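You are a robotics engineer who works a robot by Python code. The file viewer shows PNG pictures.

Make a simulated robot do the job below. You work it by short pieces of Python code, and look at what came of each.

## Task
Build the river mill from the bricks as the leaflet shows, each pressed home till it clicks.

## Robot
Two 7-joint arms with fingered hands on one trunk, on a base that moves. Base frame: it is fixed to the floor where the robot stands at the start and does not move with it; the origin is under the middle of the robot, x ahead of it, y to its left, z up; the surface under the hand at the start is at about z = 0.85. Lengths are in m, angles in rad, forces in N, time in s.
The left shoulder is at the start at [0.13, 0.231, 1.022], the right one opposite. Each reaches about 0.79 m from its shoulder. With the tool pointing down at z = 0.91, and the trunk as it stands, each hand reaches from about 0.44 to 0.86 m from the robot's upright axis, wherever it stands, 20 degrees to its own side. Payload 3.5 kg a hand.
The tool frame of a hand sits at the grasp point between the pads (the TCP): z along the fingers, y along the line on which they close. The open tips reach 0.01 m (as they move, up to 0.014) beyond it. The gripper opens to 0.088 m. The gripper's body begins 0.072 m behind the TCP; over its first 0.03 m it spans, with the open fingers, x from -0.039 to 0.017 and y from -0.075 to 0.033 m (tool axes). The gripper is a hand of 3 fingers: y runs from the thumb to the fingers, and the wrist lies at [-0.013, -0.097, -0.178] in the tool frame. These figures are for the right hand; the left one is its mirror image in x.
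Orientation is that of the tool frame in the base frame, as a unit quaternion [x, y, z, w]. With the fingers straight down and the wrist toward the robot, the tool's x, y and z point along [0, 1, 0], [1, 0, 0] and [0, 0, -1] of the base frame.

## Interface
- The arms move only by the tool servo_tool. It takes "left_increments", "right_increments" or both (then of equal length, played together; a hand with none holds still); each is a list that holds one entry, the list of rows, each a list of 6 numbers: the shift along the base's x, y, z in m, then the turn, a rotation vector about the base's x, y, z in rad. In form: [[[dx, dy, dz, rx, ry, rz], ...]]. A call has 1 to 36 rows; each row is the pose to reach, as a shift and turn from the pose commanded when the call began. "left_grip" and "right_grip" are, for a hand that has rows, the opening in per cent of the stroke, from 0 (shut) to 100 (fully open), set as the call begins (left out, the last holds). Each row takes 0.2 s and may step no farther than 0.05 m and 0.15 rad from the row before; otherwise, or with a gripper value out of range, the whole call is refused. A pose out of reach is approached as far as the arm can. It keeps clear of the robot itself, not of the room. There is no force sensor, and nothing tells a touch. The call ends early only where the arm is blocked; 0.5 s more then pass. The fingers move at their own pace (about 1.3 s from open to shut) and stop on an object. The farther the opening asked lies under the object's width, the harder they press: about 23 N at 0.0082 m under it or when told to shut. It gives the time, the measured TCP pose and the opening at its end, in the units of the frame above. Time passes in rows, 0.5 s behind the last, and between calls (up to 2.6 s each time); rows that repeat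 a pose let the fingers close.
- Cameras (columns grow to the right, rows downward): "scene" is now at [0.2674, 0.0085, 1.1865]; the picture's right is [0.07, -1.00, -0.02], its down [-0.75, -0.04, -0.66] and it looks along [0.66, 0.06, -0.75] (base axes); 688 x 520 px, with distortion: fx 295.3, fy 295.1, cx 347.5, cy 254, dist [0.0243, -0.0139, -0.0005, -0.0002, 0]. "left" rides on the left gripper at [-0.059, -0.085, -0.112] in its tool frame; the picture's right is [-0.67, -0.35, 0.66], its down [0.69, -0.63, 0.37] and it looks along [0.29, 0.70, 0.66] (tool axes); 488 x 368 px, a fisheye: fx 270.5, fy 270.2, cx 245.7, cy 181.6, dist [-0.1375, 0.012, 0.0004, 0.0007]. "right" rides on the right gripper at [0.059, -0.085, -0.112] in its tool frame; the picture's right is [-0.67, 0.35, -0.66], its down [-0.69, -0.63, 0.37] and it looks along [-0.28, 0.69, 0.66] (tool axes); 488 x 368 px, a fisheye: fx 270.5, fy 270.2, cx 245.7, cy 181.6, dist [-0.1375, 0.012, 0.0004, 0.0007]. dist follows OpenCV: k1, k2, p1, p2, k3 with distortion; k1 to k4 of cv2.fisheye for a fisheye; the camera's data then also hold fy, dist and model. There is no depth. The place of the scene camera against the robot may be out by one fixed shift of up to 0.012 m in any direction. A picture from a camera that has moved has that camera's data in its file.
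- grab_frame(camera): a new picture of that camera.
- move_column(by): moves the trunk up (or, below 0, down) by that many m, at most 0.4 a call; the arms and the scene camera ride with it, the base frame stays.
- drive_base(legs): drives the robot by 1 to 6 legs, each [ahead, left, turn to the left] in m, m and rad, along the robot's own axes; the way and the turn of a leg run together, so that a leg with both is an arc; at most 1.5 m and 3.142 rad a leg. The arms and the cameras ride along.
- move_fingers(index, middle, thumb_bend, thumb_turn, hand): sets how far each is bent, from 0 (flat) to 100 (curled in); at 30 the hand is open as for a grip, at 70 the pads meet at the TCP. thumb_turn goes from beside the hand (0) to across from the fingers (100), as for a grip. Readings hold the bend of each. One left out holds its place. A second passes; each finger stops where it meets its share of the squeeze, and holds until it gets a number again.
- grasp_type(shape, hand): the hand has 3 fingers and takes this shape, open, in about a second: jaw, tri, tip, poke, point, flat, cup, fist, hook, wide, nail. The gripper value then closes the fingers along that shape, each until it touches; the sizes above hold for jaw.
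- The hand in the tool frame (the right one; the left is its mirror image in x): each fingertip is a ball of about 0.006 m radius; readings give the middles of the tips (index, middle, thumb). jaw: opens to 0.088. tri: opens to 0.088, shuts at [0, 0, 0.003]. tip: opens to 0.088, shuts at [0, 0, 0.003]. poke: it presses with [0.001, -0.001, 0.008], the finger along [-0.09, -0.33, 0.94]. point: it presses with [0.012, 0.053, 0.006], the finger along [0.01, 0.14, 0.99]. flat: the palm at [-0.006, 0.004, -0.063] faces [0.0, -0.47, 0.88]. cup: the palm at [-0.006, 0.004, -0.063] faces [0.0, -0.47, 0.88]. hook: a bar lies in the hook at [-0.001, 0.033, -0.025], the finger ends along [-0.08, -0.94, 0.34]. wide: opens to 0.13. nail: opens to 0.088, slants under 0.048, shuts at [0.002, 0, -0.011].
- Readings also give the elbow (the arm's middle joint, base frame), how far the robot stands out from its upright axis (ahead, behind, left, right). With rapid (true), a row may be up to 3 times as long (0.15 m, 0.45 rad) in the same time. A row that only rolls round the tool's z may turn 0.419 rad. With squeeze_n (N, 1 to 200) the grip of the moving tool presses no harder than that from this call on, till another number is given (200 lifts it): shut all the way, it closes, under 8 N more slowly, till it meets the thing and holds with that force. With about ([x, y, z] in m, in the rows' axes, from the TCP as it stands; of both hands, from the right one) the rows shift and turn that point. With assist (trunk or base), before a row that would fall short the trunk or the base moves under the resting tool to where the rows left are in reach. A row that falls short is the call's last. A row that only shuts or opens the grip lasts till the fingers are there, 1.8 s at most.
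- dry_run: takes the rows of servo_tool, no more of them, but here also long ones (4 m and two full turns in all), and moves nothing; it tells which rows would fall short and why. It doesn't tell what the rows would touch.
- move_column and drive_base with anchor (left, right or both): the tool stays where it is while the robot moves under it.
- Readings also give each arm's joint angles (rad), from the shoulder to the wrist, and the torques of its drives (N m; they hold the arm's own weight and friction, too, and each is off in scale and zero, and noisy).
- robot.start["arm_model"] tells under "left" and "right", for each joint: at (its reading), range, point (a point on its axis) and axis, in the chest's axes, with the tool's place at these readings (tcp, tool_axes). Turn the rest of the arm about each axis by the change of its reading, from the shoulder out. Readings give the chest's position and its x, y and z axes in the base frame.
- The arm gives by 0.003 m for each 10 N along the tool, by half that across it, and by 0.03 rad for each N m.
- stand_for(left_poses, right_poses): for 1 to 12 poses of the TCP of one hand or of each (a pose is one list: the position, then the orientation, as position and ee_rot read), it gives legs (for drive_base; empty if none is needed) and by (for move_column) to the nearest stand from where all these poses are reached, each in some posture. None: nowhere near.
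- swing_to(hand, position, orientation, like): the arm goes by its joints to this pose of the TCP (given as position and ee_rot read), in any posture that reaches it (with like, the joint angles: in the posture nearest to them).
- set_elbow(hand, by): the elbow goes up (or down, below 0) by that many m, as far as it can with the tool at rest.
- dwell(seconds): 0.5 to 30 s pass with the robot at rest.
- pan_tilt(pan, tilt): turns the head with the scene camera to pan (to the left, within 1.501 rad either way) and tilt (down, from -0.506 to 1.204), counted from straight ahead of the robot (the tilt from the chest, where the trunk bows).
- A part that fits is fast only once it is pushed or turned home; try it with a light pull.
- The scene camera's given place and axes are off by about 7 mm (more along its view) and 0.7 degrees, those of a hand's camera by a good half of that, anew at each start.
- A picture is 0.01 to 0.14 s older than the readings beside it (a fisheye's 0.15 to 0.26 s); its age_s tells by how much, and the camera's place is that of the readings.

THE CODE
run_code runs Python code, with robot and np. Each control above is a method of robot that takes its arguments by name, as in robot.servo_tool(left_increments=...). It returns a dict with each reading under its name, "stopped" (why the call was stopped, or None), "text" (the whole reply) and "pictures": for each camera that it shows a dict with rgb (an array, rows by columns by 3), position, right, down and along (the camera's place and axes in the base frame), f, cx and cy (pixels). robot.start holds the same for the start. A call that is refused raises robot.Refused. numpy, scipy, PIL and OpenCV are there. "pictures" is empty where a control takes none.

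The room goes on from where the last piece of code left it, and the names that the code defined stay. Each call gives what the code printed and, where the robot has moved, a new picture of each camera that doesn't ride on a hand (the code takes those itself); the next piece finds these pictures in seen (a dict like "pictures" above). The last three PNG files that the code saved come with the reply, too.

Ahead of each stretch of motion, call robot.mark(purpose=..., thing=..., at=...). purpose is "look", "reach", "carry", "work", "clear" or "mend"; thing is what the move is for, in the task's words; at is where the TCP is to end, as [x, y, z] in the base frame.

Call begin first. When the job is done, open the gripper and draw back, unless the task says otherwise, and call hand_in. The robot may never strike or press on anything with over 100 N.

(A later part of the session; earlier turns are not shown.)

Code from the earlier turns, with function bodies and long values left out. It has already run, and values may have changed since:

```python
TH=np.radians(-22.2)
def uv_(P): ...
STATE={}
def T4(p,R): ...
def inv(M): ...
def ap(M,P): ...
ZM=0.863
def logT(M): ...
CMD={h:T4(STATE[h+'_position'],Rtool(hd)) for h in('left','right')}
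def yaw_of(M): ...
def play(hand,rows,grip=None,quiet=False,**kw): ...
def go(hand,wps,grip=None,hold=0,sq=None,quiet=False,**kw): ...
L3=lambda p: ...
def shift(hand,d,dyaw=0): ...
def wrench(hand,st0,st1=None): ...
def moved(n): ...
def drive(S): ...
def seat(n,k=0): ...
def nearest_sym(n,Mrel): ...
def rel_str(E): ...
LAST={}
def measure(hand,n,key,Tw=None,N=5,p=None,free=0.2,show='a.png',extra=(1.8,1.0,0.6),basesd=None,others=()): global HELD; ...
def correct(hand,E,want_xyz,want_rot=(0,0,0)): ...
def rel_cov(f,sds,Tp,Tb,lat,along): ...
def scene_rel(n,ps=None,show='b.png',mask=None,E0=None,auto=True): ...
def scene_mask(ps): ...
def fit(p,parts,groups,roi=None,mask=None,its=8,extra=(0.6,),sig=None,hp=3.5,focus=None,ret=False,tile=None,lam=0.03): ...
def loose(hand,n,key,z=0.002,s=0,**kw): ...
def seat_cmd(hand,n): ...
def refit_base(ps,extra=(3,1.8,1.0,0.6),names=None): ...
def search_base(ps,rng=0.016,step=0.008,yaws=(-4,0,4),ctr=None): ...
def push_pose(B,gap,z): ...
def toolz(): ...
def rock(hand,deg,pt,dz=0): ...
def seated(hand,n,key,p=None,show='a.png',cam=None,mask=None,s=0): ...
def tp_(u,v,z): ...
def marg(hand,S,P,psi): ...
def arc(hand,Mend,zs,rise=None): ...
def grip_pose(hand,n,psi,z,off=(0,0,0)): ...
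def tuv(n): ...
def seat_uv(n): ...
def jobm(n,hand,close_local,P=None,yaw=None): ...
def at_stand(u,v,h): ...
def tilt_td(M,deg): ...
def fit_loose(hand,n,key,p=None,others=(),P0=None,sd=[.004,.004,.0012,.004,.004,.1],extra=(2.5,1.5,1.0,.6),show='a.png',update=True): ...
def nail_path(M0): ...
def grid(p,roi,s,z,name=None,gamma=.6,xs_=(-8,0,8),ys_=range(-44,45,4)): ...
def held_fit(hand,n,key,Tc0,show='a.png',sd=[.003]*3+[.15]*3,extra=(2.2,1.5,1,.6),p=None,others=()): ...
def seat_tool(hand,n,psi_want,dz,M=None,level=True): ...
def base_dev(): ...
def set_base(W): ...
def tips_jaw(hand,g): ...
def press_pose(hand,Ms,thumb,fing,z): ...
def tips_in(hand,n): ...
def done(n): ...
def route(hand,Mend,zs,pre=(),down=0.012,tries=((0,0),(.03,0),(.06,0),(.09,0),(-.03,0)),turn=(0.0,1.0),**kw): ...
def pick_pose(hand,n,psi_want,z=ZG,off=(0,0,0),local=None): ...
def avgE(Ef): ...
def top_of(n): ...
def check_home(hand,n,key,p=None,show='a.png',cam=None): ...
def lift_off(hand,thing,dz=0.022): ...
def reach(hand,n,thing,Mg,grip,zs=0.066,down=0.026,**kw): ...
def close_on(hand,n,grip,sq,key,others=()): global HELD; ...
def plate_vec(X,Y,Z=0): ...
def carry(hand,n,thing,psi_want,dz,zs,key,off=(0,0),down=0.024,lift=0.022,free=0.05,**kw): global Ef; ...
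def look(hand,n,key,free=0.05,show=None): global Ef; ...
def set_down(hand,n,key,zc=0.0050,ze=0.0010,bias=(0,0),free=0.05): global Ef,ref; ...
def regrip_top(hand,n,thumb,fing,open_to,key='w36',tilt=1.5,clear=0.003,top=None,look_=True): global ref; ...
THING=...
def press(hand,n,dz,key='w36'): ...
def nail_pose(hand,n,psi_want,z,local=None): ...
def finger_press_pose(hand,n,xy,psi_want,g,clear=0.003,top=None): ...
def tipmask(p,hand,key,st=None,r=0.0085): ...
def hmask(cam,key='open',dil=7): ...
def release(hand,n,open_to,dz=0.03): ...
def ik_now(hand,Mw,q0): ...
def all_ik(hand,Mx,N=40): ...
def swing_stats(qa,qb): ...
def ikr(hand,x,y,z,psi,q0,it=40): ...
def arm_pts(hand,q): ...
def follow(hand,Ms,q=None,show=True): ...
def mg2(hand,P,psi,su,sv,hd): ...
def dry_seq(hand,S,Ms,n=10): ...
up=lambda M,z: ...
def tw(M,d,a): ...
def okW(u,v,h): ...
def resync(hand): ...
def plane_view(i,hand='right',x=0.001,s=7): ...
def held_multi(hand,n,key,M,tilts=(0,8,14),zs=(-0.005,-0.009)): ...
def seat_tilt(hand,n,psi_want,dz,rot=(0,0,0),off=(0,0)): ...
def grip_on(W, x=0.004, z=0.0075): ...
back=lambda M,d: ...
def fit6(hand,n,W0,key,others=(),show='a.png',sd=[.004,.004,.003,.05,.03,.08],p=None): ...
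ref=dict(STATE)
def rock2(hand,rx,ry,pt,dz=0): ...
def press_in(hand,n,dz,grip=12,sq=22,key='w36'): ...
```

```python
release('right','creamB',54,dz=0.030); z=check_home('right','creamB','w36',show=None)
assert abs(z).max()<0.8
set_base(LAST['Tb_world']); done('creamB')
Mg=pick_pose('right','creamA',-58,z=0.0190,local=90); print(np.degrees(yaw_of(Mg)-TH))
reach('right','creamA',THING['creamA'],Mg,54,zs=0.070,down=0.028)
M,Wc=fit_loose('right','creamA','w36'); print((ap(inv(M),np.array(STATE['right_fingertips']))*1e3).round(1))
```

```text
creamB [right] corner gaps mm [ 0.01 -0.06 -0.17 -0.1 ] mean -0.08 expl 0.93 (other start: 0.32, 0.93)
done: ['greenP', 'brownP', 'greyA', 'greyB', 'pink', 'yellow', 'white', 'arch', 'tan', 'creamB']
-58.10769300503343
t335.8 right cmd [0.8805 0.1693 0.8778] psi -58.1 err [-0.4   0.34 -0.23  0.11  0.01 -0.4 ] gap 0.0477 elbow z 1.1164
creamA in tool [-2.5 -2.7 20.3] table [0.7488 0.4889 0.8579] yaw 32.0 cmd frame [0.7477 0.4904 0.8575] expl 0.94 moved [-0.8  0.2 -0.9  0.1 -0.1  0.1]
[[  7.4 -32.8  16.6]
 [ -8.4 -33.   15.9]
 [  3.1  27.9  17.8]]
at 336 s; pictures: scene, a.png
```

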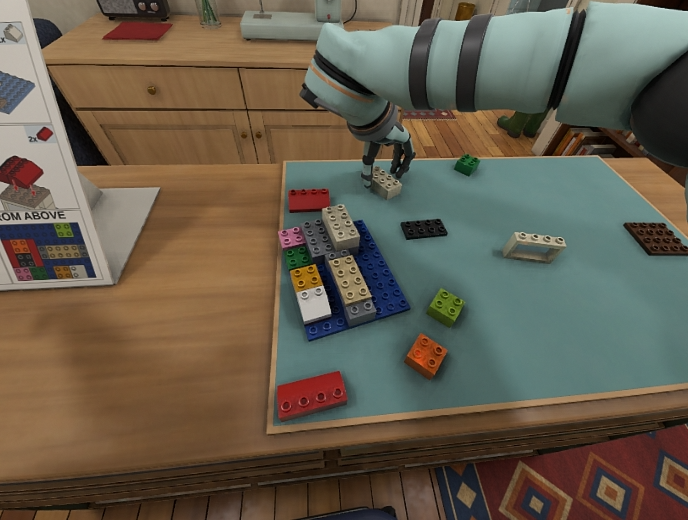

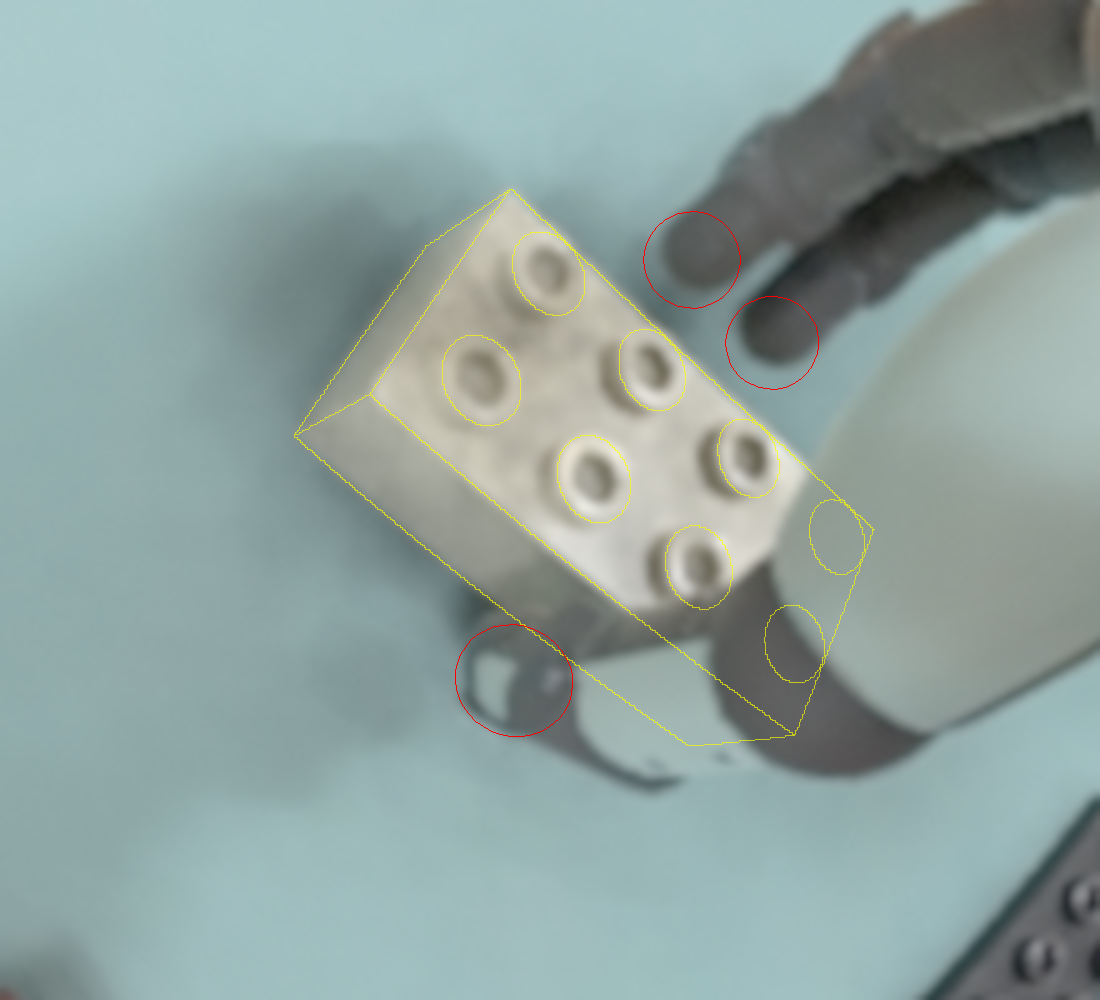

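```python
go('right',[CMD['right']@T4([0,-0.0015,0.0015],np.eye(3))],grip=19,sq=10,hold=1)
HELD=held_fit('right','creamA','w36',M@T4([0,0,0.001],np.eye(3)),sd=[.003]*3+[.05]*3,extra=(1.8,1,.6),show=None); moved('creamA')
assert 0.023<STATE['right_finger_gap']<0.032
carry('right','creamA',THING['creamA'],-76,0.0085,0.090,'w36',off=(0,0),down=0.012,lift=0.03); base_dev(); print(tips_in('right','creamA'),STATE['right_joint angles'])
```

```text
t336.6 right cmd [0.8802 0.1707 0.8763] psi -58.1 err [-1.15 -0.24 -0.43  0.11  0.01 -0.4 ] gap 0.0253 elbow z 1.1118
creamA in tool mm [-1.89 -1.07 17.79] up axis deg [-0.3  0.3] x axis 0.4 expl 0.91 tips in part [[7.2, -21.1, 13.5], [-8.0, -20.1, 14.6], [2.0, 20.9, 13.7]]
t338.6 right cmd [0.7954 0.2923 0.9299] psi -75.7 err [-1.38 -0.87  0.38 -0.01 -0.11 -0.32] gap 0.0261 elbow z 1.1655
creamA vs seat dXYZ [-1.9   1.6  11.28] rot [-0.25  0.14 -0.22] expl 0.94 sd mm [[0.03, 0.03, 0.09], [0.07, 0.11, 0.13]] | base shift [ 1.8 -1.2 -2.  -0.1  0.1 -0.3]
   in tool [-1.66 -1.7  17.17] tilt [-0.1  0.1]
   scene dXYZ [-3.14  1.74  9.41] rot [-0.01  0.62 -0.58] expl 0.94 chi 3.4 => fused [-1.79  1.6  11.01] +- [0.16 0.2  0.27]
base off: mm [ 1.7 -1.5 -2.1] deg [-0.1   0.08 -0.3 ]
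[[-8.7, 20.9, 25.9], [6.3, 21.7, 24.7], [-3.5, -18.0, 26.6]] [2.375, 0.59, -1.731, 1.496, -2.257, 2.414, -1.447]
at 339 s; pictures: scene, a.png
```

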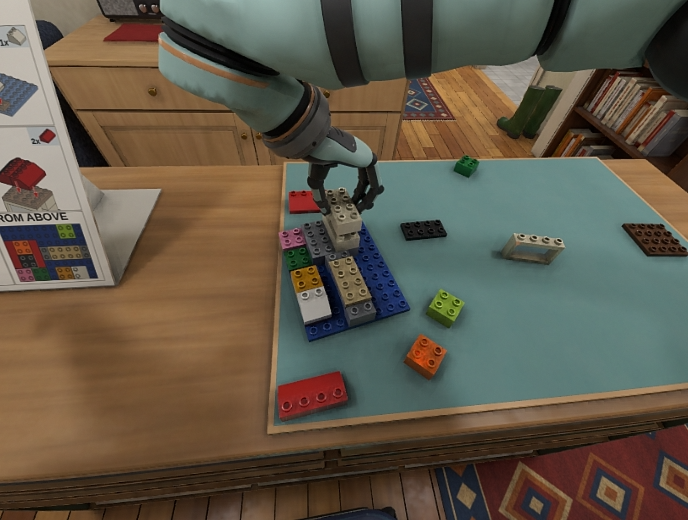

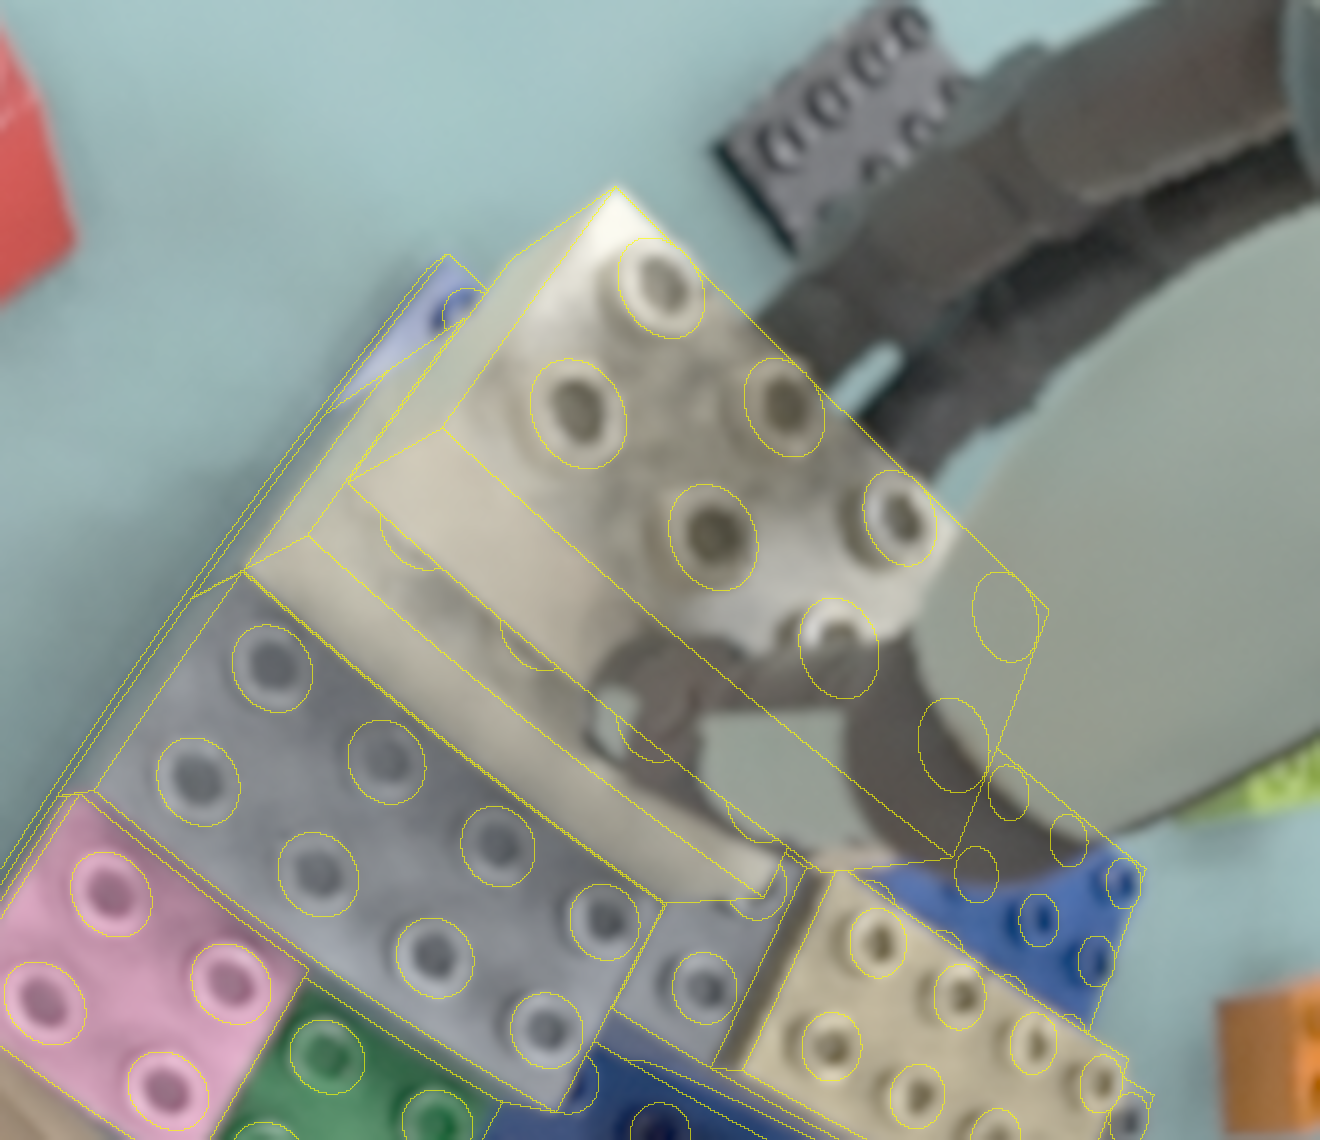

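```python
set_down('right','creamA','w36',zc=0.0058,ze=0.0012)
```

```text
t339.7 right cmd [0.7939 0.2942 0.9201] psi -75.4 err [-1.35 -0.87  2.7   0.12 -0.54 -0.08] gap 0.0264 elbow z 1.1635
F [ 0.1 -0.8  8.2]
creamA vs seat dXYZ [0.26 0.53 3.  ] rot [-0.23 -0.06  0.04] expl 0.94 sd mm [[0.03, 0.03, 0.08], [0.07, 0.14, 0.14]] | base shift [ 0.1  0.  -0.4  0.1 -0.2  0. ]
   scene dXYZ [-1.02  0.43  2.61] rot [-0.01  0.6   0.01] expl 0.94 chi 0.8 => fused [-0.01  0.14  3.59] +- [0.16 0.21 0.27]
tips [[-6.6, 19.6, 17.2], [7.6, 19.9, 16.6], [-1.3, -19.2, 17.8]]
at 340 s; pictures: scene, a.png
```

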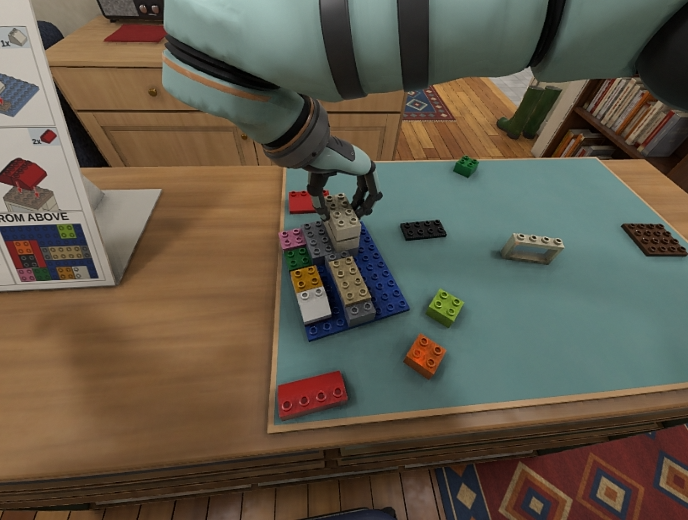

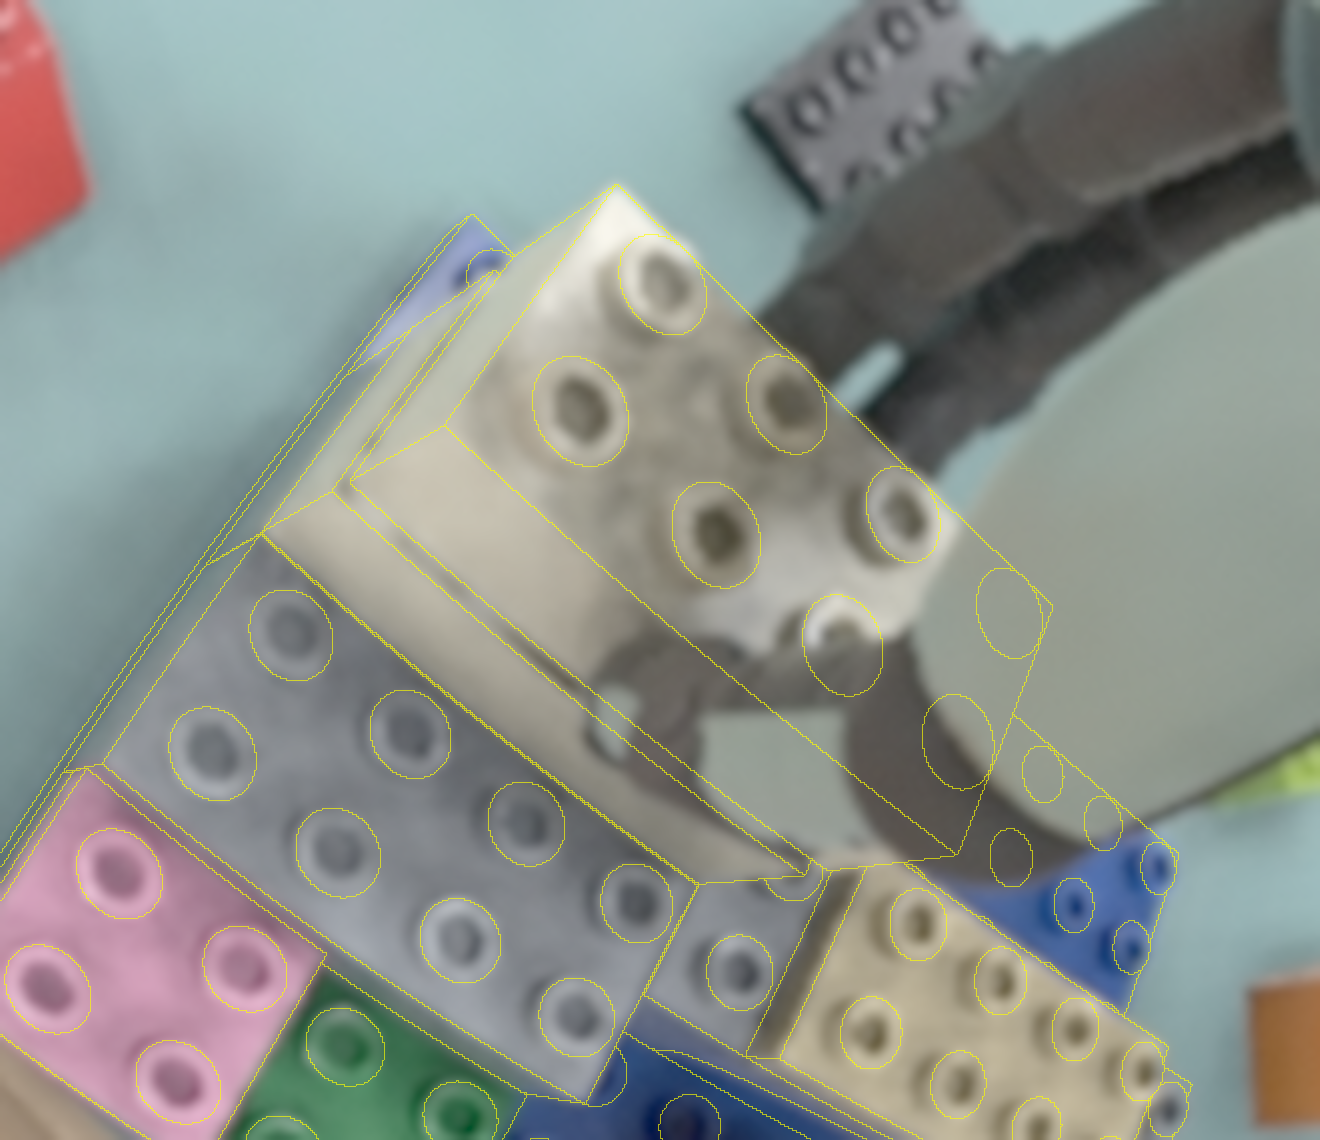

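```python
z=press_in('right','creamA',0.0125)
```

```text
t341.4 right cmd [0.7939 0.2942 0.9076] psi -75.4 err [-0.75 -0.37  8.3   0.03 -0.19  0.04] gap 0.0251 elbow z 1.1586
F [-0.2  2.4 29.4]
creamA [right] corner gaps mm [ 0.08 -0.29 -0.6  -0.23] mean -0.26 expl 0.90 (other start: 3.20, 0.77)
[[-5.7, 19.2, 11.2], [6.9, 19.2, 9.7], [-2.0, -19.6, 10.4]]
base off: mm [ 1.8 -1.6 -0.4] deg [-0.01 -0.06  0.17]
at 341 s; pictures: scene, a.png
```

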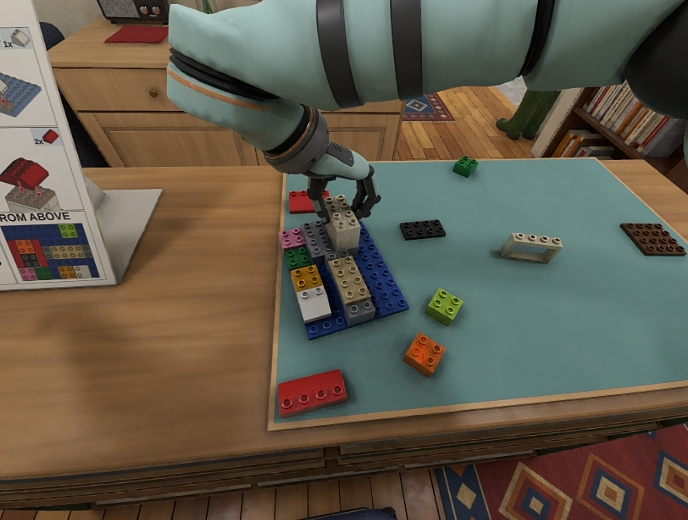

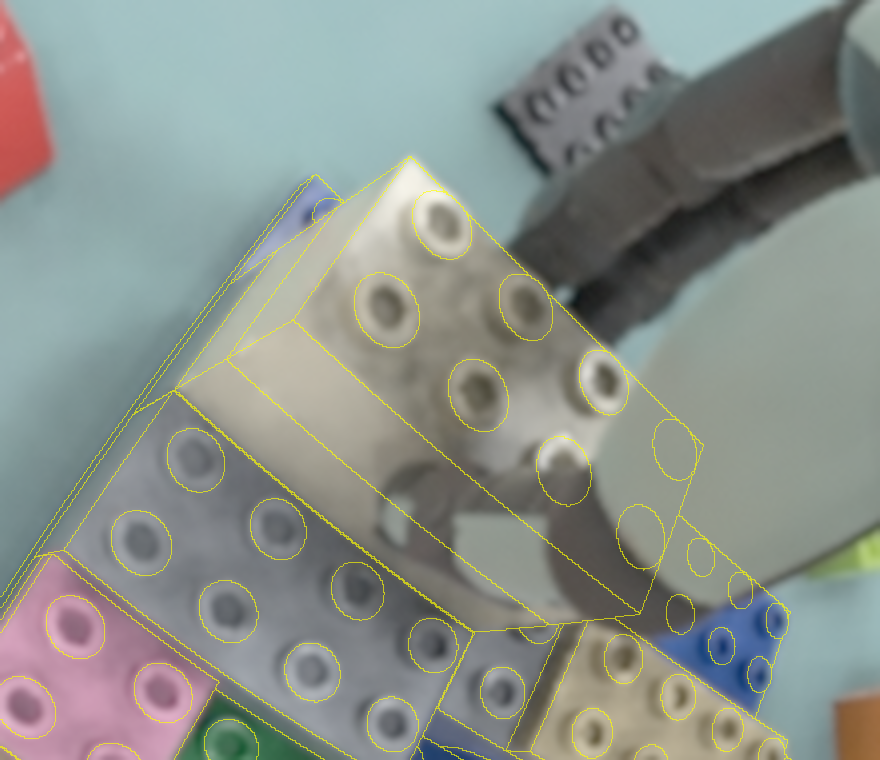

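```python
release('right','creamA',54,dz=0.030); z=check_home('right','creamA','w36',show=None)
assert abs(z).max()<0.8
set_base(LAST['Tb_world']); done('creamA')
Mg=pick_pose('right','window',-104,z=0.033,local=0,off=(-0.0004,0,0)); print(np.degrees(yaw_of(Mg)-TH))
reach('right','window',THING['window'],Mg,90,zs=0.088,down=0.030)
M,Wc=fit_loose('right','window','w72'); print((ap(inv(M),np.array(STATE['right_fingertips']))*1e3).round(1))
```

```text
creamA [right] corner gaps mm [ 0.05  0.14 -0.11 -0.21] mean -0.03 expl 0.92 (other start: -0.35, 0.89)
done: ['greenP', 'brownP', 'greyA', 'greyB', 'pink', 'yellow', 'white', 'arch', 'tan', 'creamB', 'creamA']
-103.88500739358474
t346.5 right cmd [0.655  0.0637 0.8918] psi -103.9 err [-1.77 -1.21 -1.13  0.15 -0.29  0.19] gap 0.0799 elbow z 1.1511
window in tool [-1.9 -2.9 31.5] table [0.5815 0.3079 0.8585] yaw -103.6 cmd frame [0.5812 0.3097 0.8604] expl 0.87 moved [-0.5  0.8 -0.3  0.2  0.2  0.3]
[[ 48.2   6.7  27.1]
 [ 48.1  -7.6  27.8]
 [-43.3   2.2  29.8]]
at 346 s; pictures: scene, a.png
```

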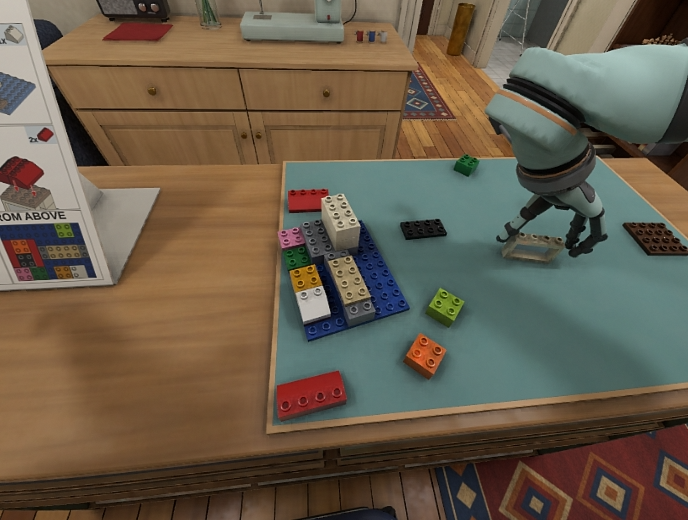

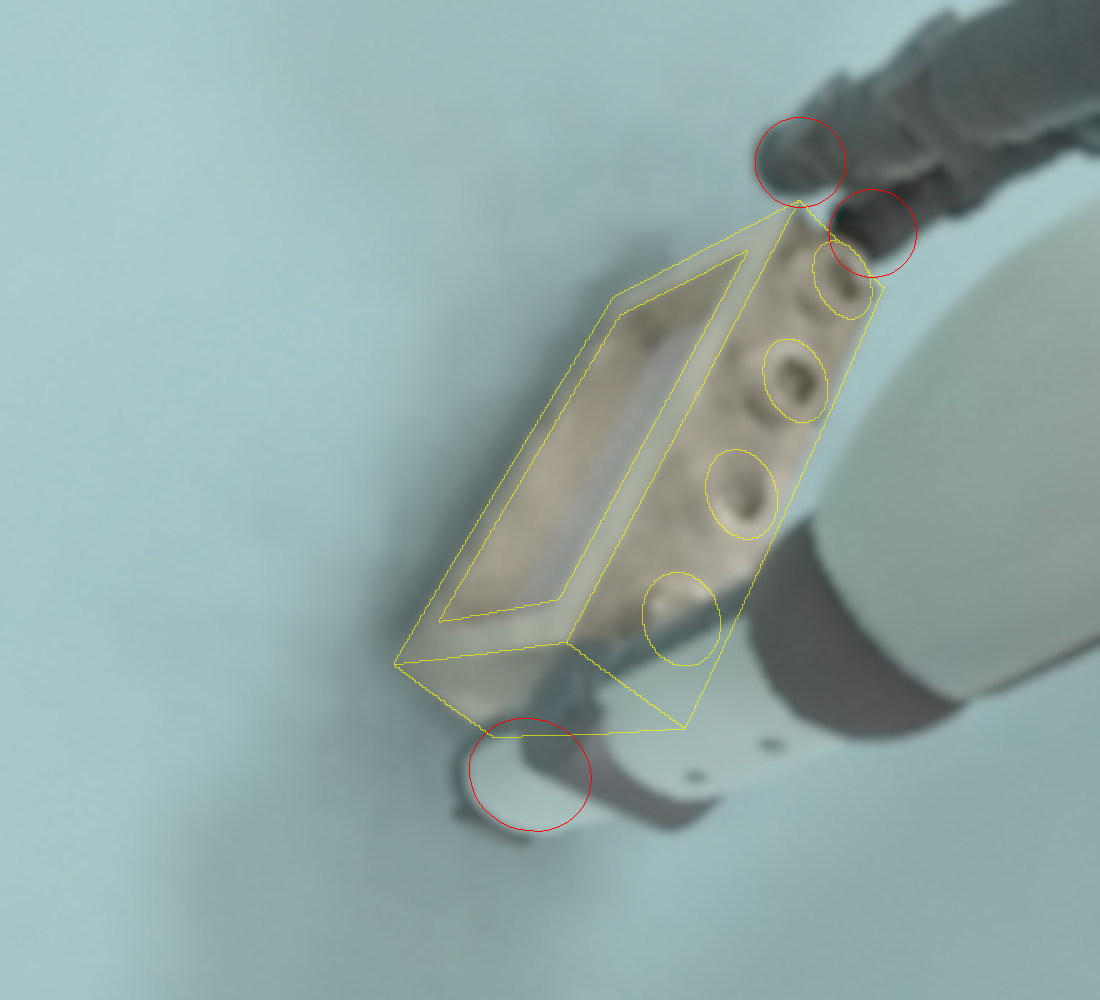

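```python
go('right',[CMD['right']@T4([0,-0.0018,-0.003],np.eye(3))],endv=0.004,quiet=True)
play('right',[[0]*6],grip=56,squeeze_n=9)
HELD=held_fit('right','window','w72',T4([0,0.0018,0.003],np.eye(3))@M,sd=[.003]*3+[.05]*3,extra=(1.8,1,.6))
```

```text
t348.2 right cmd [0.656  0.0652 0.8948] psi -103.9 err [-1.03 -0.57  0.47  0.15 -0.29  0.19] gap 0.063 elbow z 1.1535
window in tool mm [-0.28  2.24 35.47] up axis deg [-2.8 -0.6] x axis 90.9 expl 0.86 tips in part [[35.7, 6.6, 30.6], [36.2, -7.6, 32.6], [-35.5, 1.2, 32.8]]
at 348 s; pictures: scene, a.png
```

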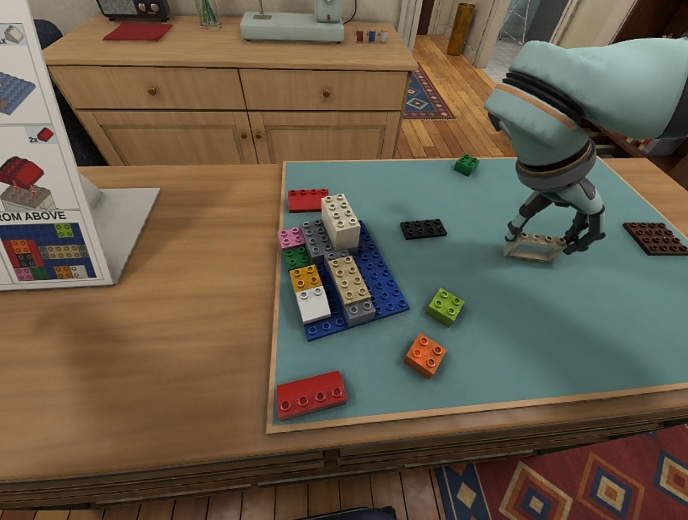

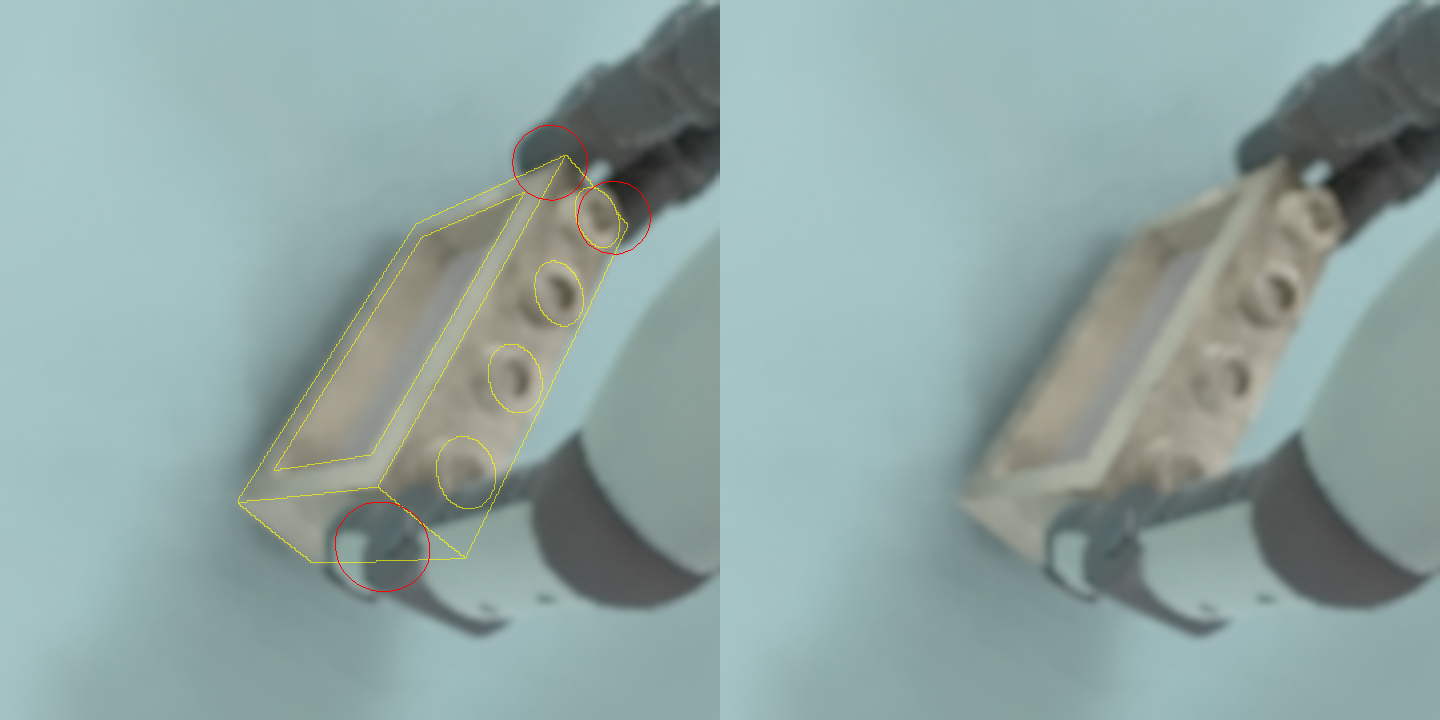

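```python
moved('window')
Mh=seat_tilt('right','window',14,0.010,rot=(0,0,0)); print(uv_(Mh[:3,3]),Mh[:3,2])
robot.mark(purpose='carry',thing=THING['window'],at=L3(Mh[:3,3]-[0,0,.007]))
pk=dict(endv=0.0006,blend=0.006)
wp=route('right',Mh,ZM+0.116,pre=[shift('right',[0,0,0.025])],down=0.038,turn=(0,0.95),**pk); go('right',wp,**pk)
look('right','window','w72',free=0.08,show='b.png'); base_dev(); print(tips_in('right','window'),STATE['right_joint angles'])
```

```text
[[0.6092 0.6148 0.9299]] [-0.017  -0.0468 -0.9988]
t353.5 right cmd [0.7963 0.339  0.9299] psi 14.9 err [-0.1  -1.21 -1.16  0.15  0.15 -0.25] gap 0.0626 elbow z 1.158
window vs seat dXYZ [ 0.7  -2.84  9.41] rot [-0.96  0.21 -0.47] expl 0.95 sd mm [[0.01, 0.03, 0.04], [0.12, 0.08, 0.12]] | base shift [ 0.2  1.7  2.  -0.4 -0.2 -0.1]
   in tool [ 0.42  1.78 35.33] tilt [-3.9 -0.6]
   scene dXYZ [ 1.44 -1.68  8.89] rot [-1.38  0.8   1.22] expl 0.93 chi 9.1 => fused [-0.07 -2.08  7.99] +- [0.43 0.28 0.66]
base off: mm [0.3 1.5 2. ] deg [-0.4  -0.2  -0.05]
[[-35.4, -8.7, 40.0], [-35.3, 5.9, 41.9], [35.9, -3.6, 42.0]] [2.299, 0.895, -1.566, 1.983, -2.238, 1.51, -2.143]
at 354 s; pictures: scene, a.png, b.png
```

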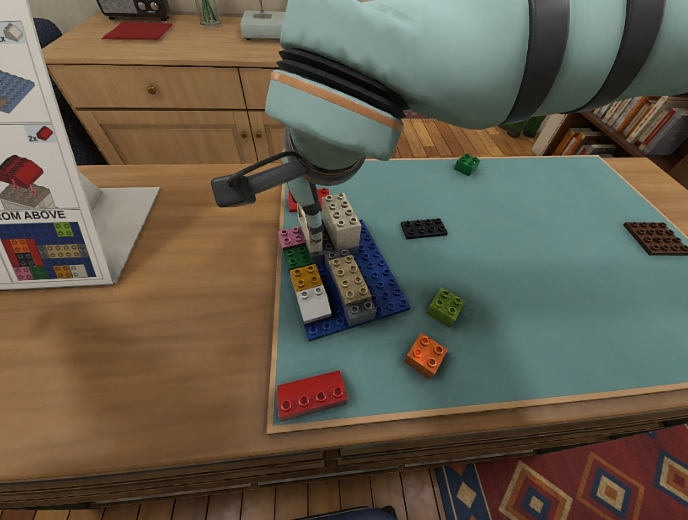

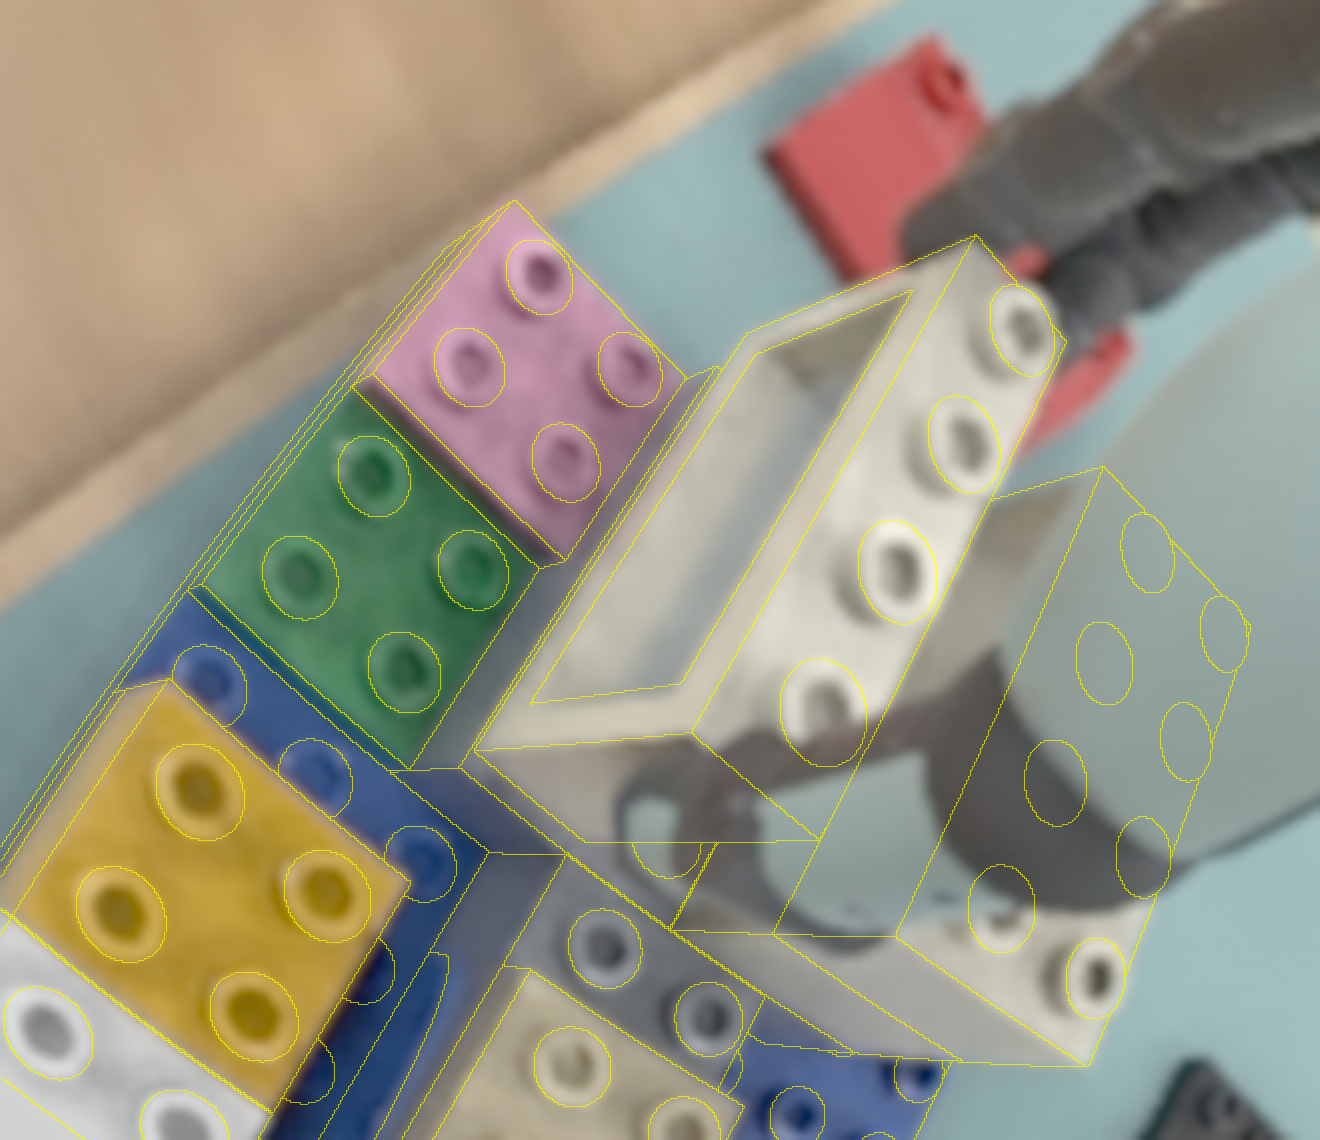

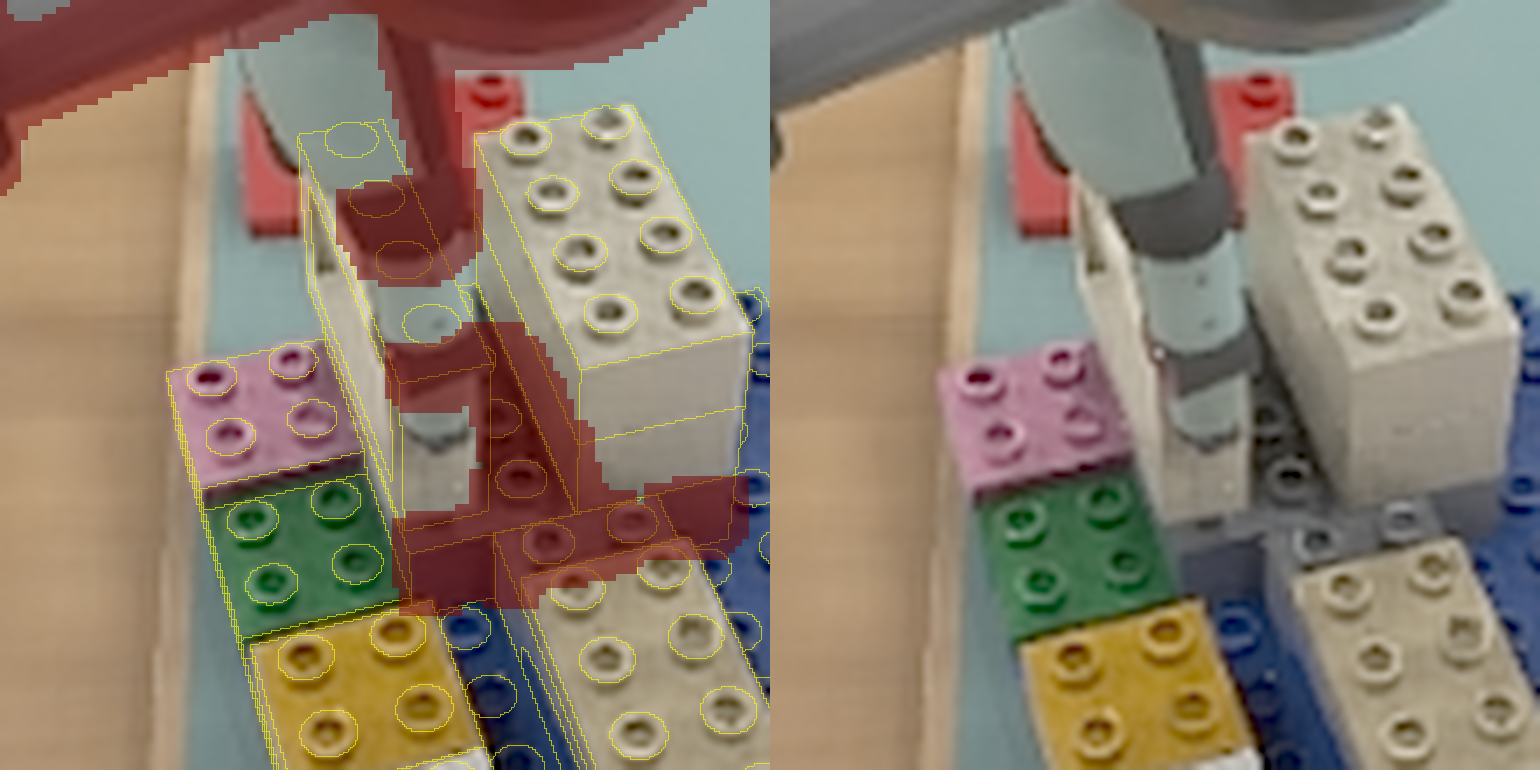

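```python
Ef=LAST['E'].copy(); Ef[:3,3]=[0.0005,-0.0026,0.0090]; ref=dict(STATE)
go('right',[correct('right',Ef,[0,0,0.0058])],v=0.004,acc=0.004,endv=0.001,blend=0.0005); print('F',wrench('right',ref).round(1))
look('right','window','w72',free=0.08,show='b.png'); base_dev()
```

```text
t354.2 right cmd [0.7966 0.3369 0.9266] psi 15.4 err [-1.63 -0.03 -1.34  0.21  0.28 -0.33] gap 0.0626 elbow z 1.1596
F [ 0.3  0.1 -0.2]
window vs seat dXYZ [ 0.96 -0.32  6.68] rot [-0.23  0.18  0.04] expl 0.95 sd mm [[0.01, 0.03, 0.04], [0.14, 0.07, 0.12]] | base shift [-0.9  3.3 -0.6 -0.  -0.3 -0. ]
   in tool [ 0.29  2.09 35.5 ] tilt [-3.9 -0.9]
   scene dXYZ [-0.14  0.36  6.87] rot [-0.85 -1.28 -0.19] expl 0.93 chi 6.7 => fused [ 0.75 -0.1   6.53] +- [0.43 0.28 0.66]
base off: mm [-0.8  3.2 -0.4] deg [-0.04 -0.31 -0.02]
at 354 s; pictures: scene, a.png, b.png
```

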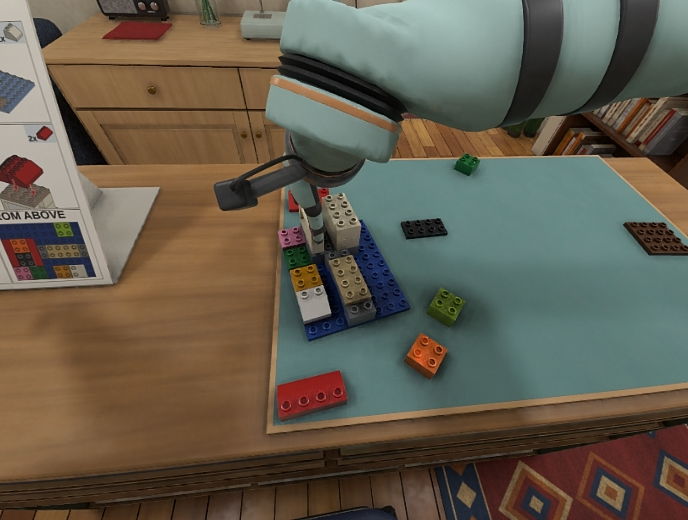

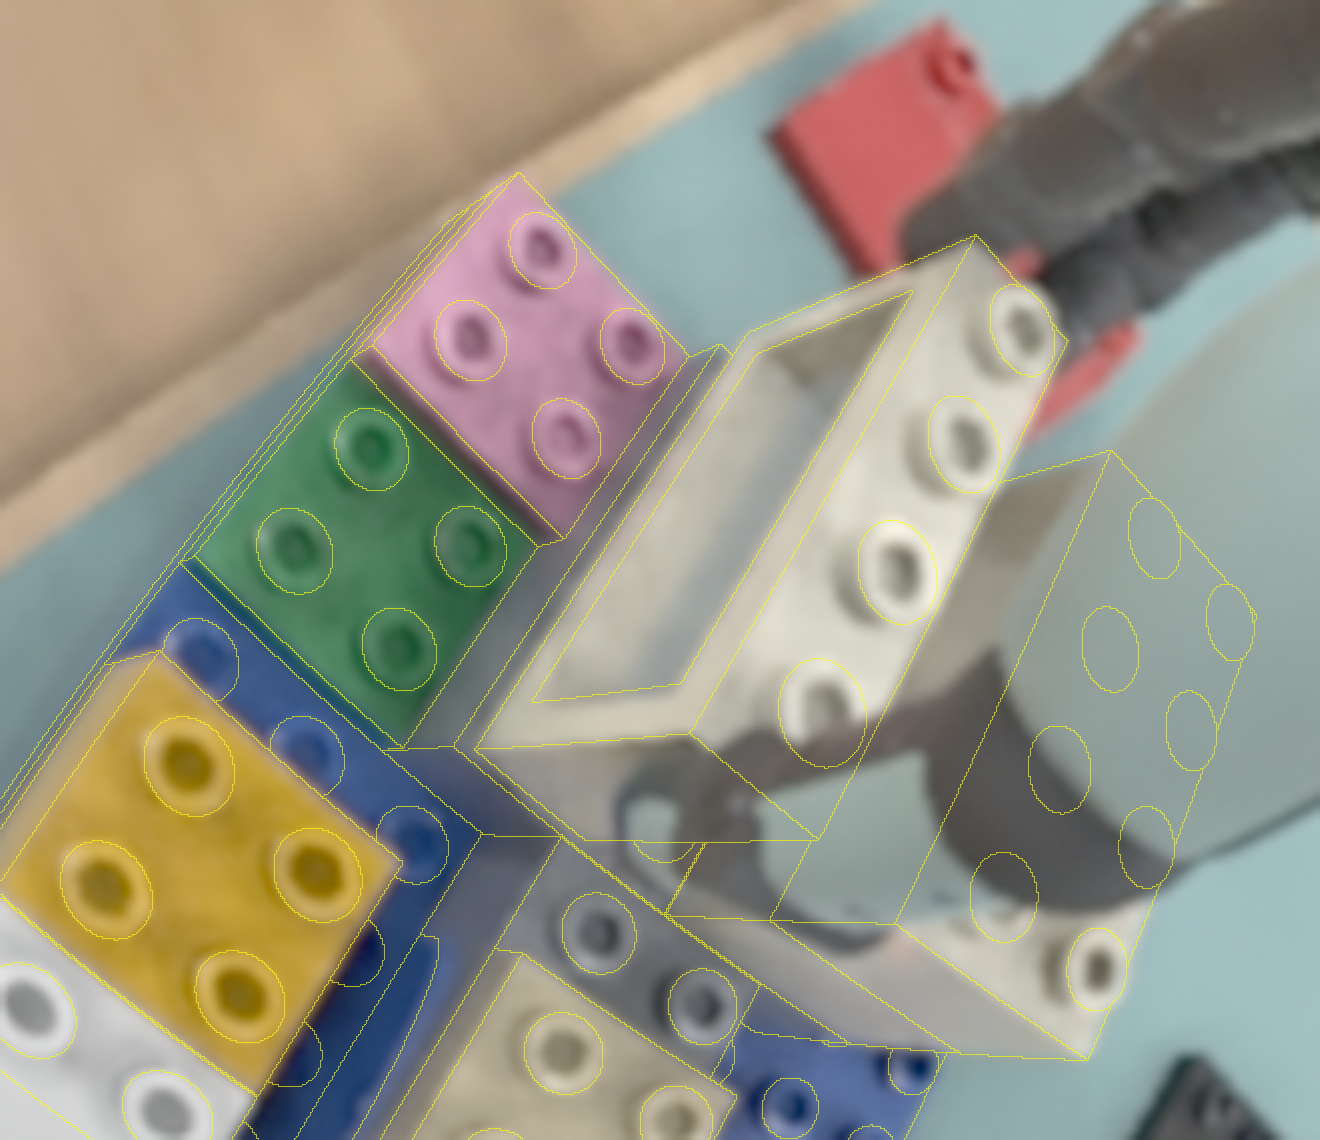

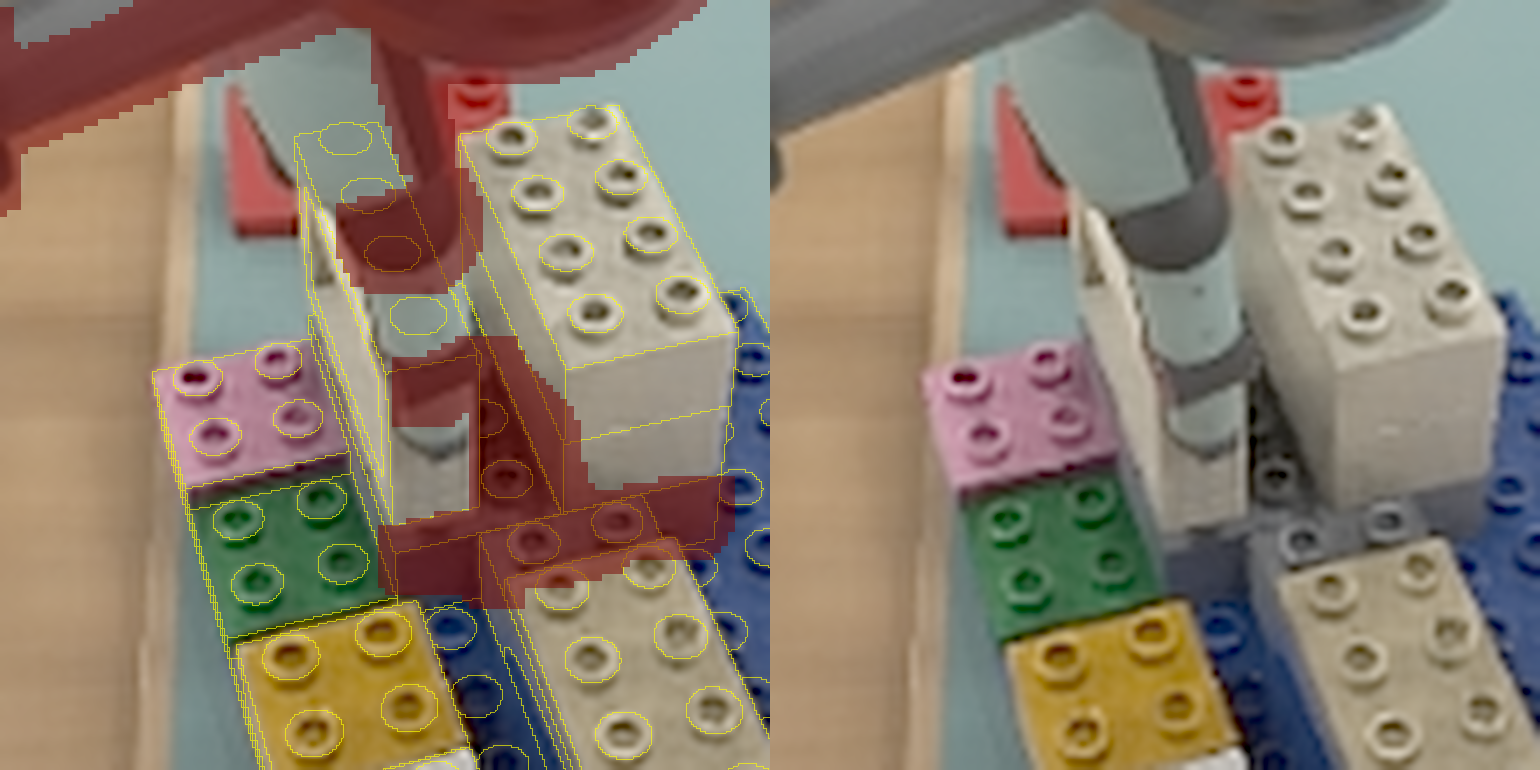

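```python
Ef[:3,:3]=LAST['E'][:3,:3]
set_down('right','window','w72',zc=0.0050,ze=0.0014)
```

```text
t354.9 right cmd [0.7975 0.3368 0.9215] psi 15.3 err [-1.3  -1.05  0.4   0.4  -0.09 -0.29] gap 0.0603 elbow z 1.1542
F [-1.7 -1.3  7. ]
window vs seat dXYZ [0.58 1.08 3.91] rot [0.58 0.08 0.82] expl 0.95 sd mm [[0.01, 0.02, 0.04], [0.15, 0.07, 0.13]] | base shift [-0.  -0.3 -0.2  0.1 -0.1  0.2]
   scene dXYZ [-0.18  1.13  4.13] rot [-0.17 -0.74  0.48] expl 0.93 chi 1.8 => fused [0.65 1.   4.18] +- [0.43 0.28 0.65]
tips [[-34.6, -7.4, 33.5], [-35.8, 6.4, 35.9], [36.8, -0.5, 36.0]]
at 355 s; pictures: scene, a.png
```

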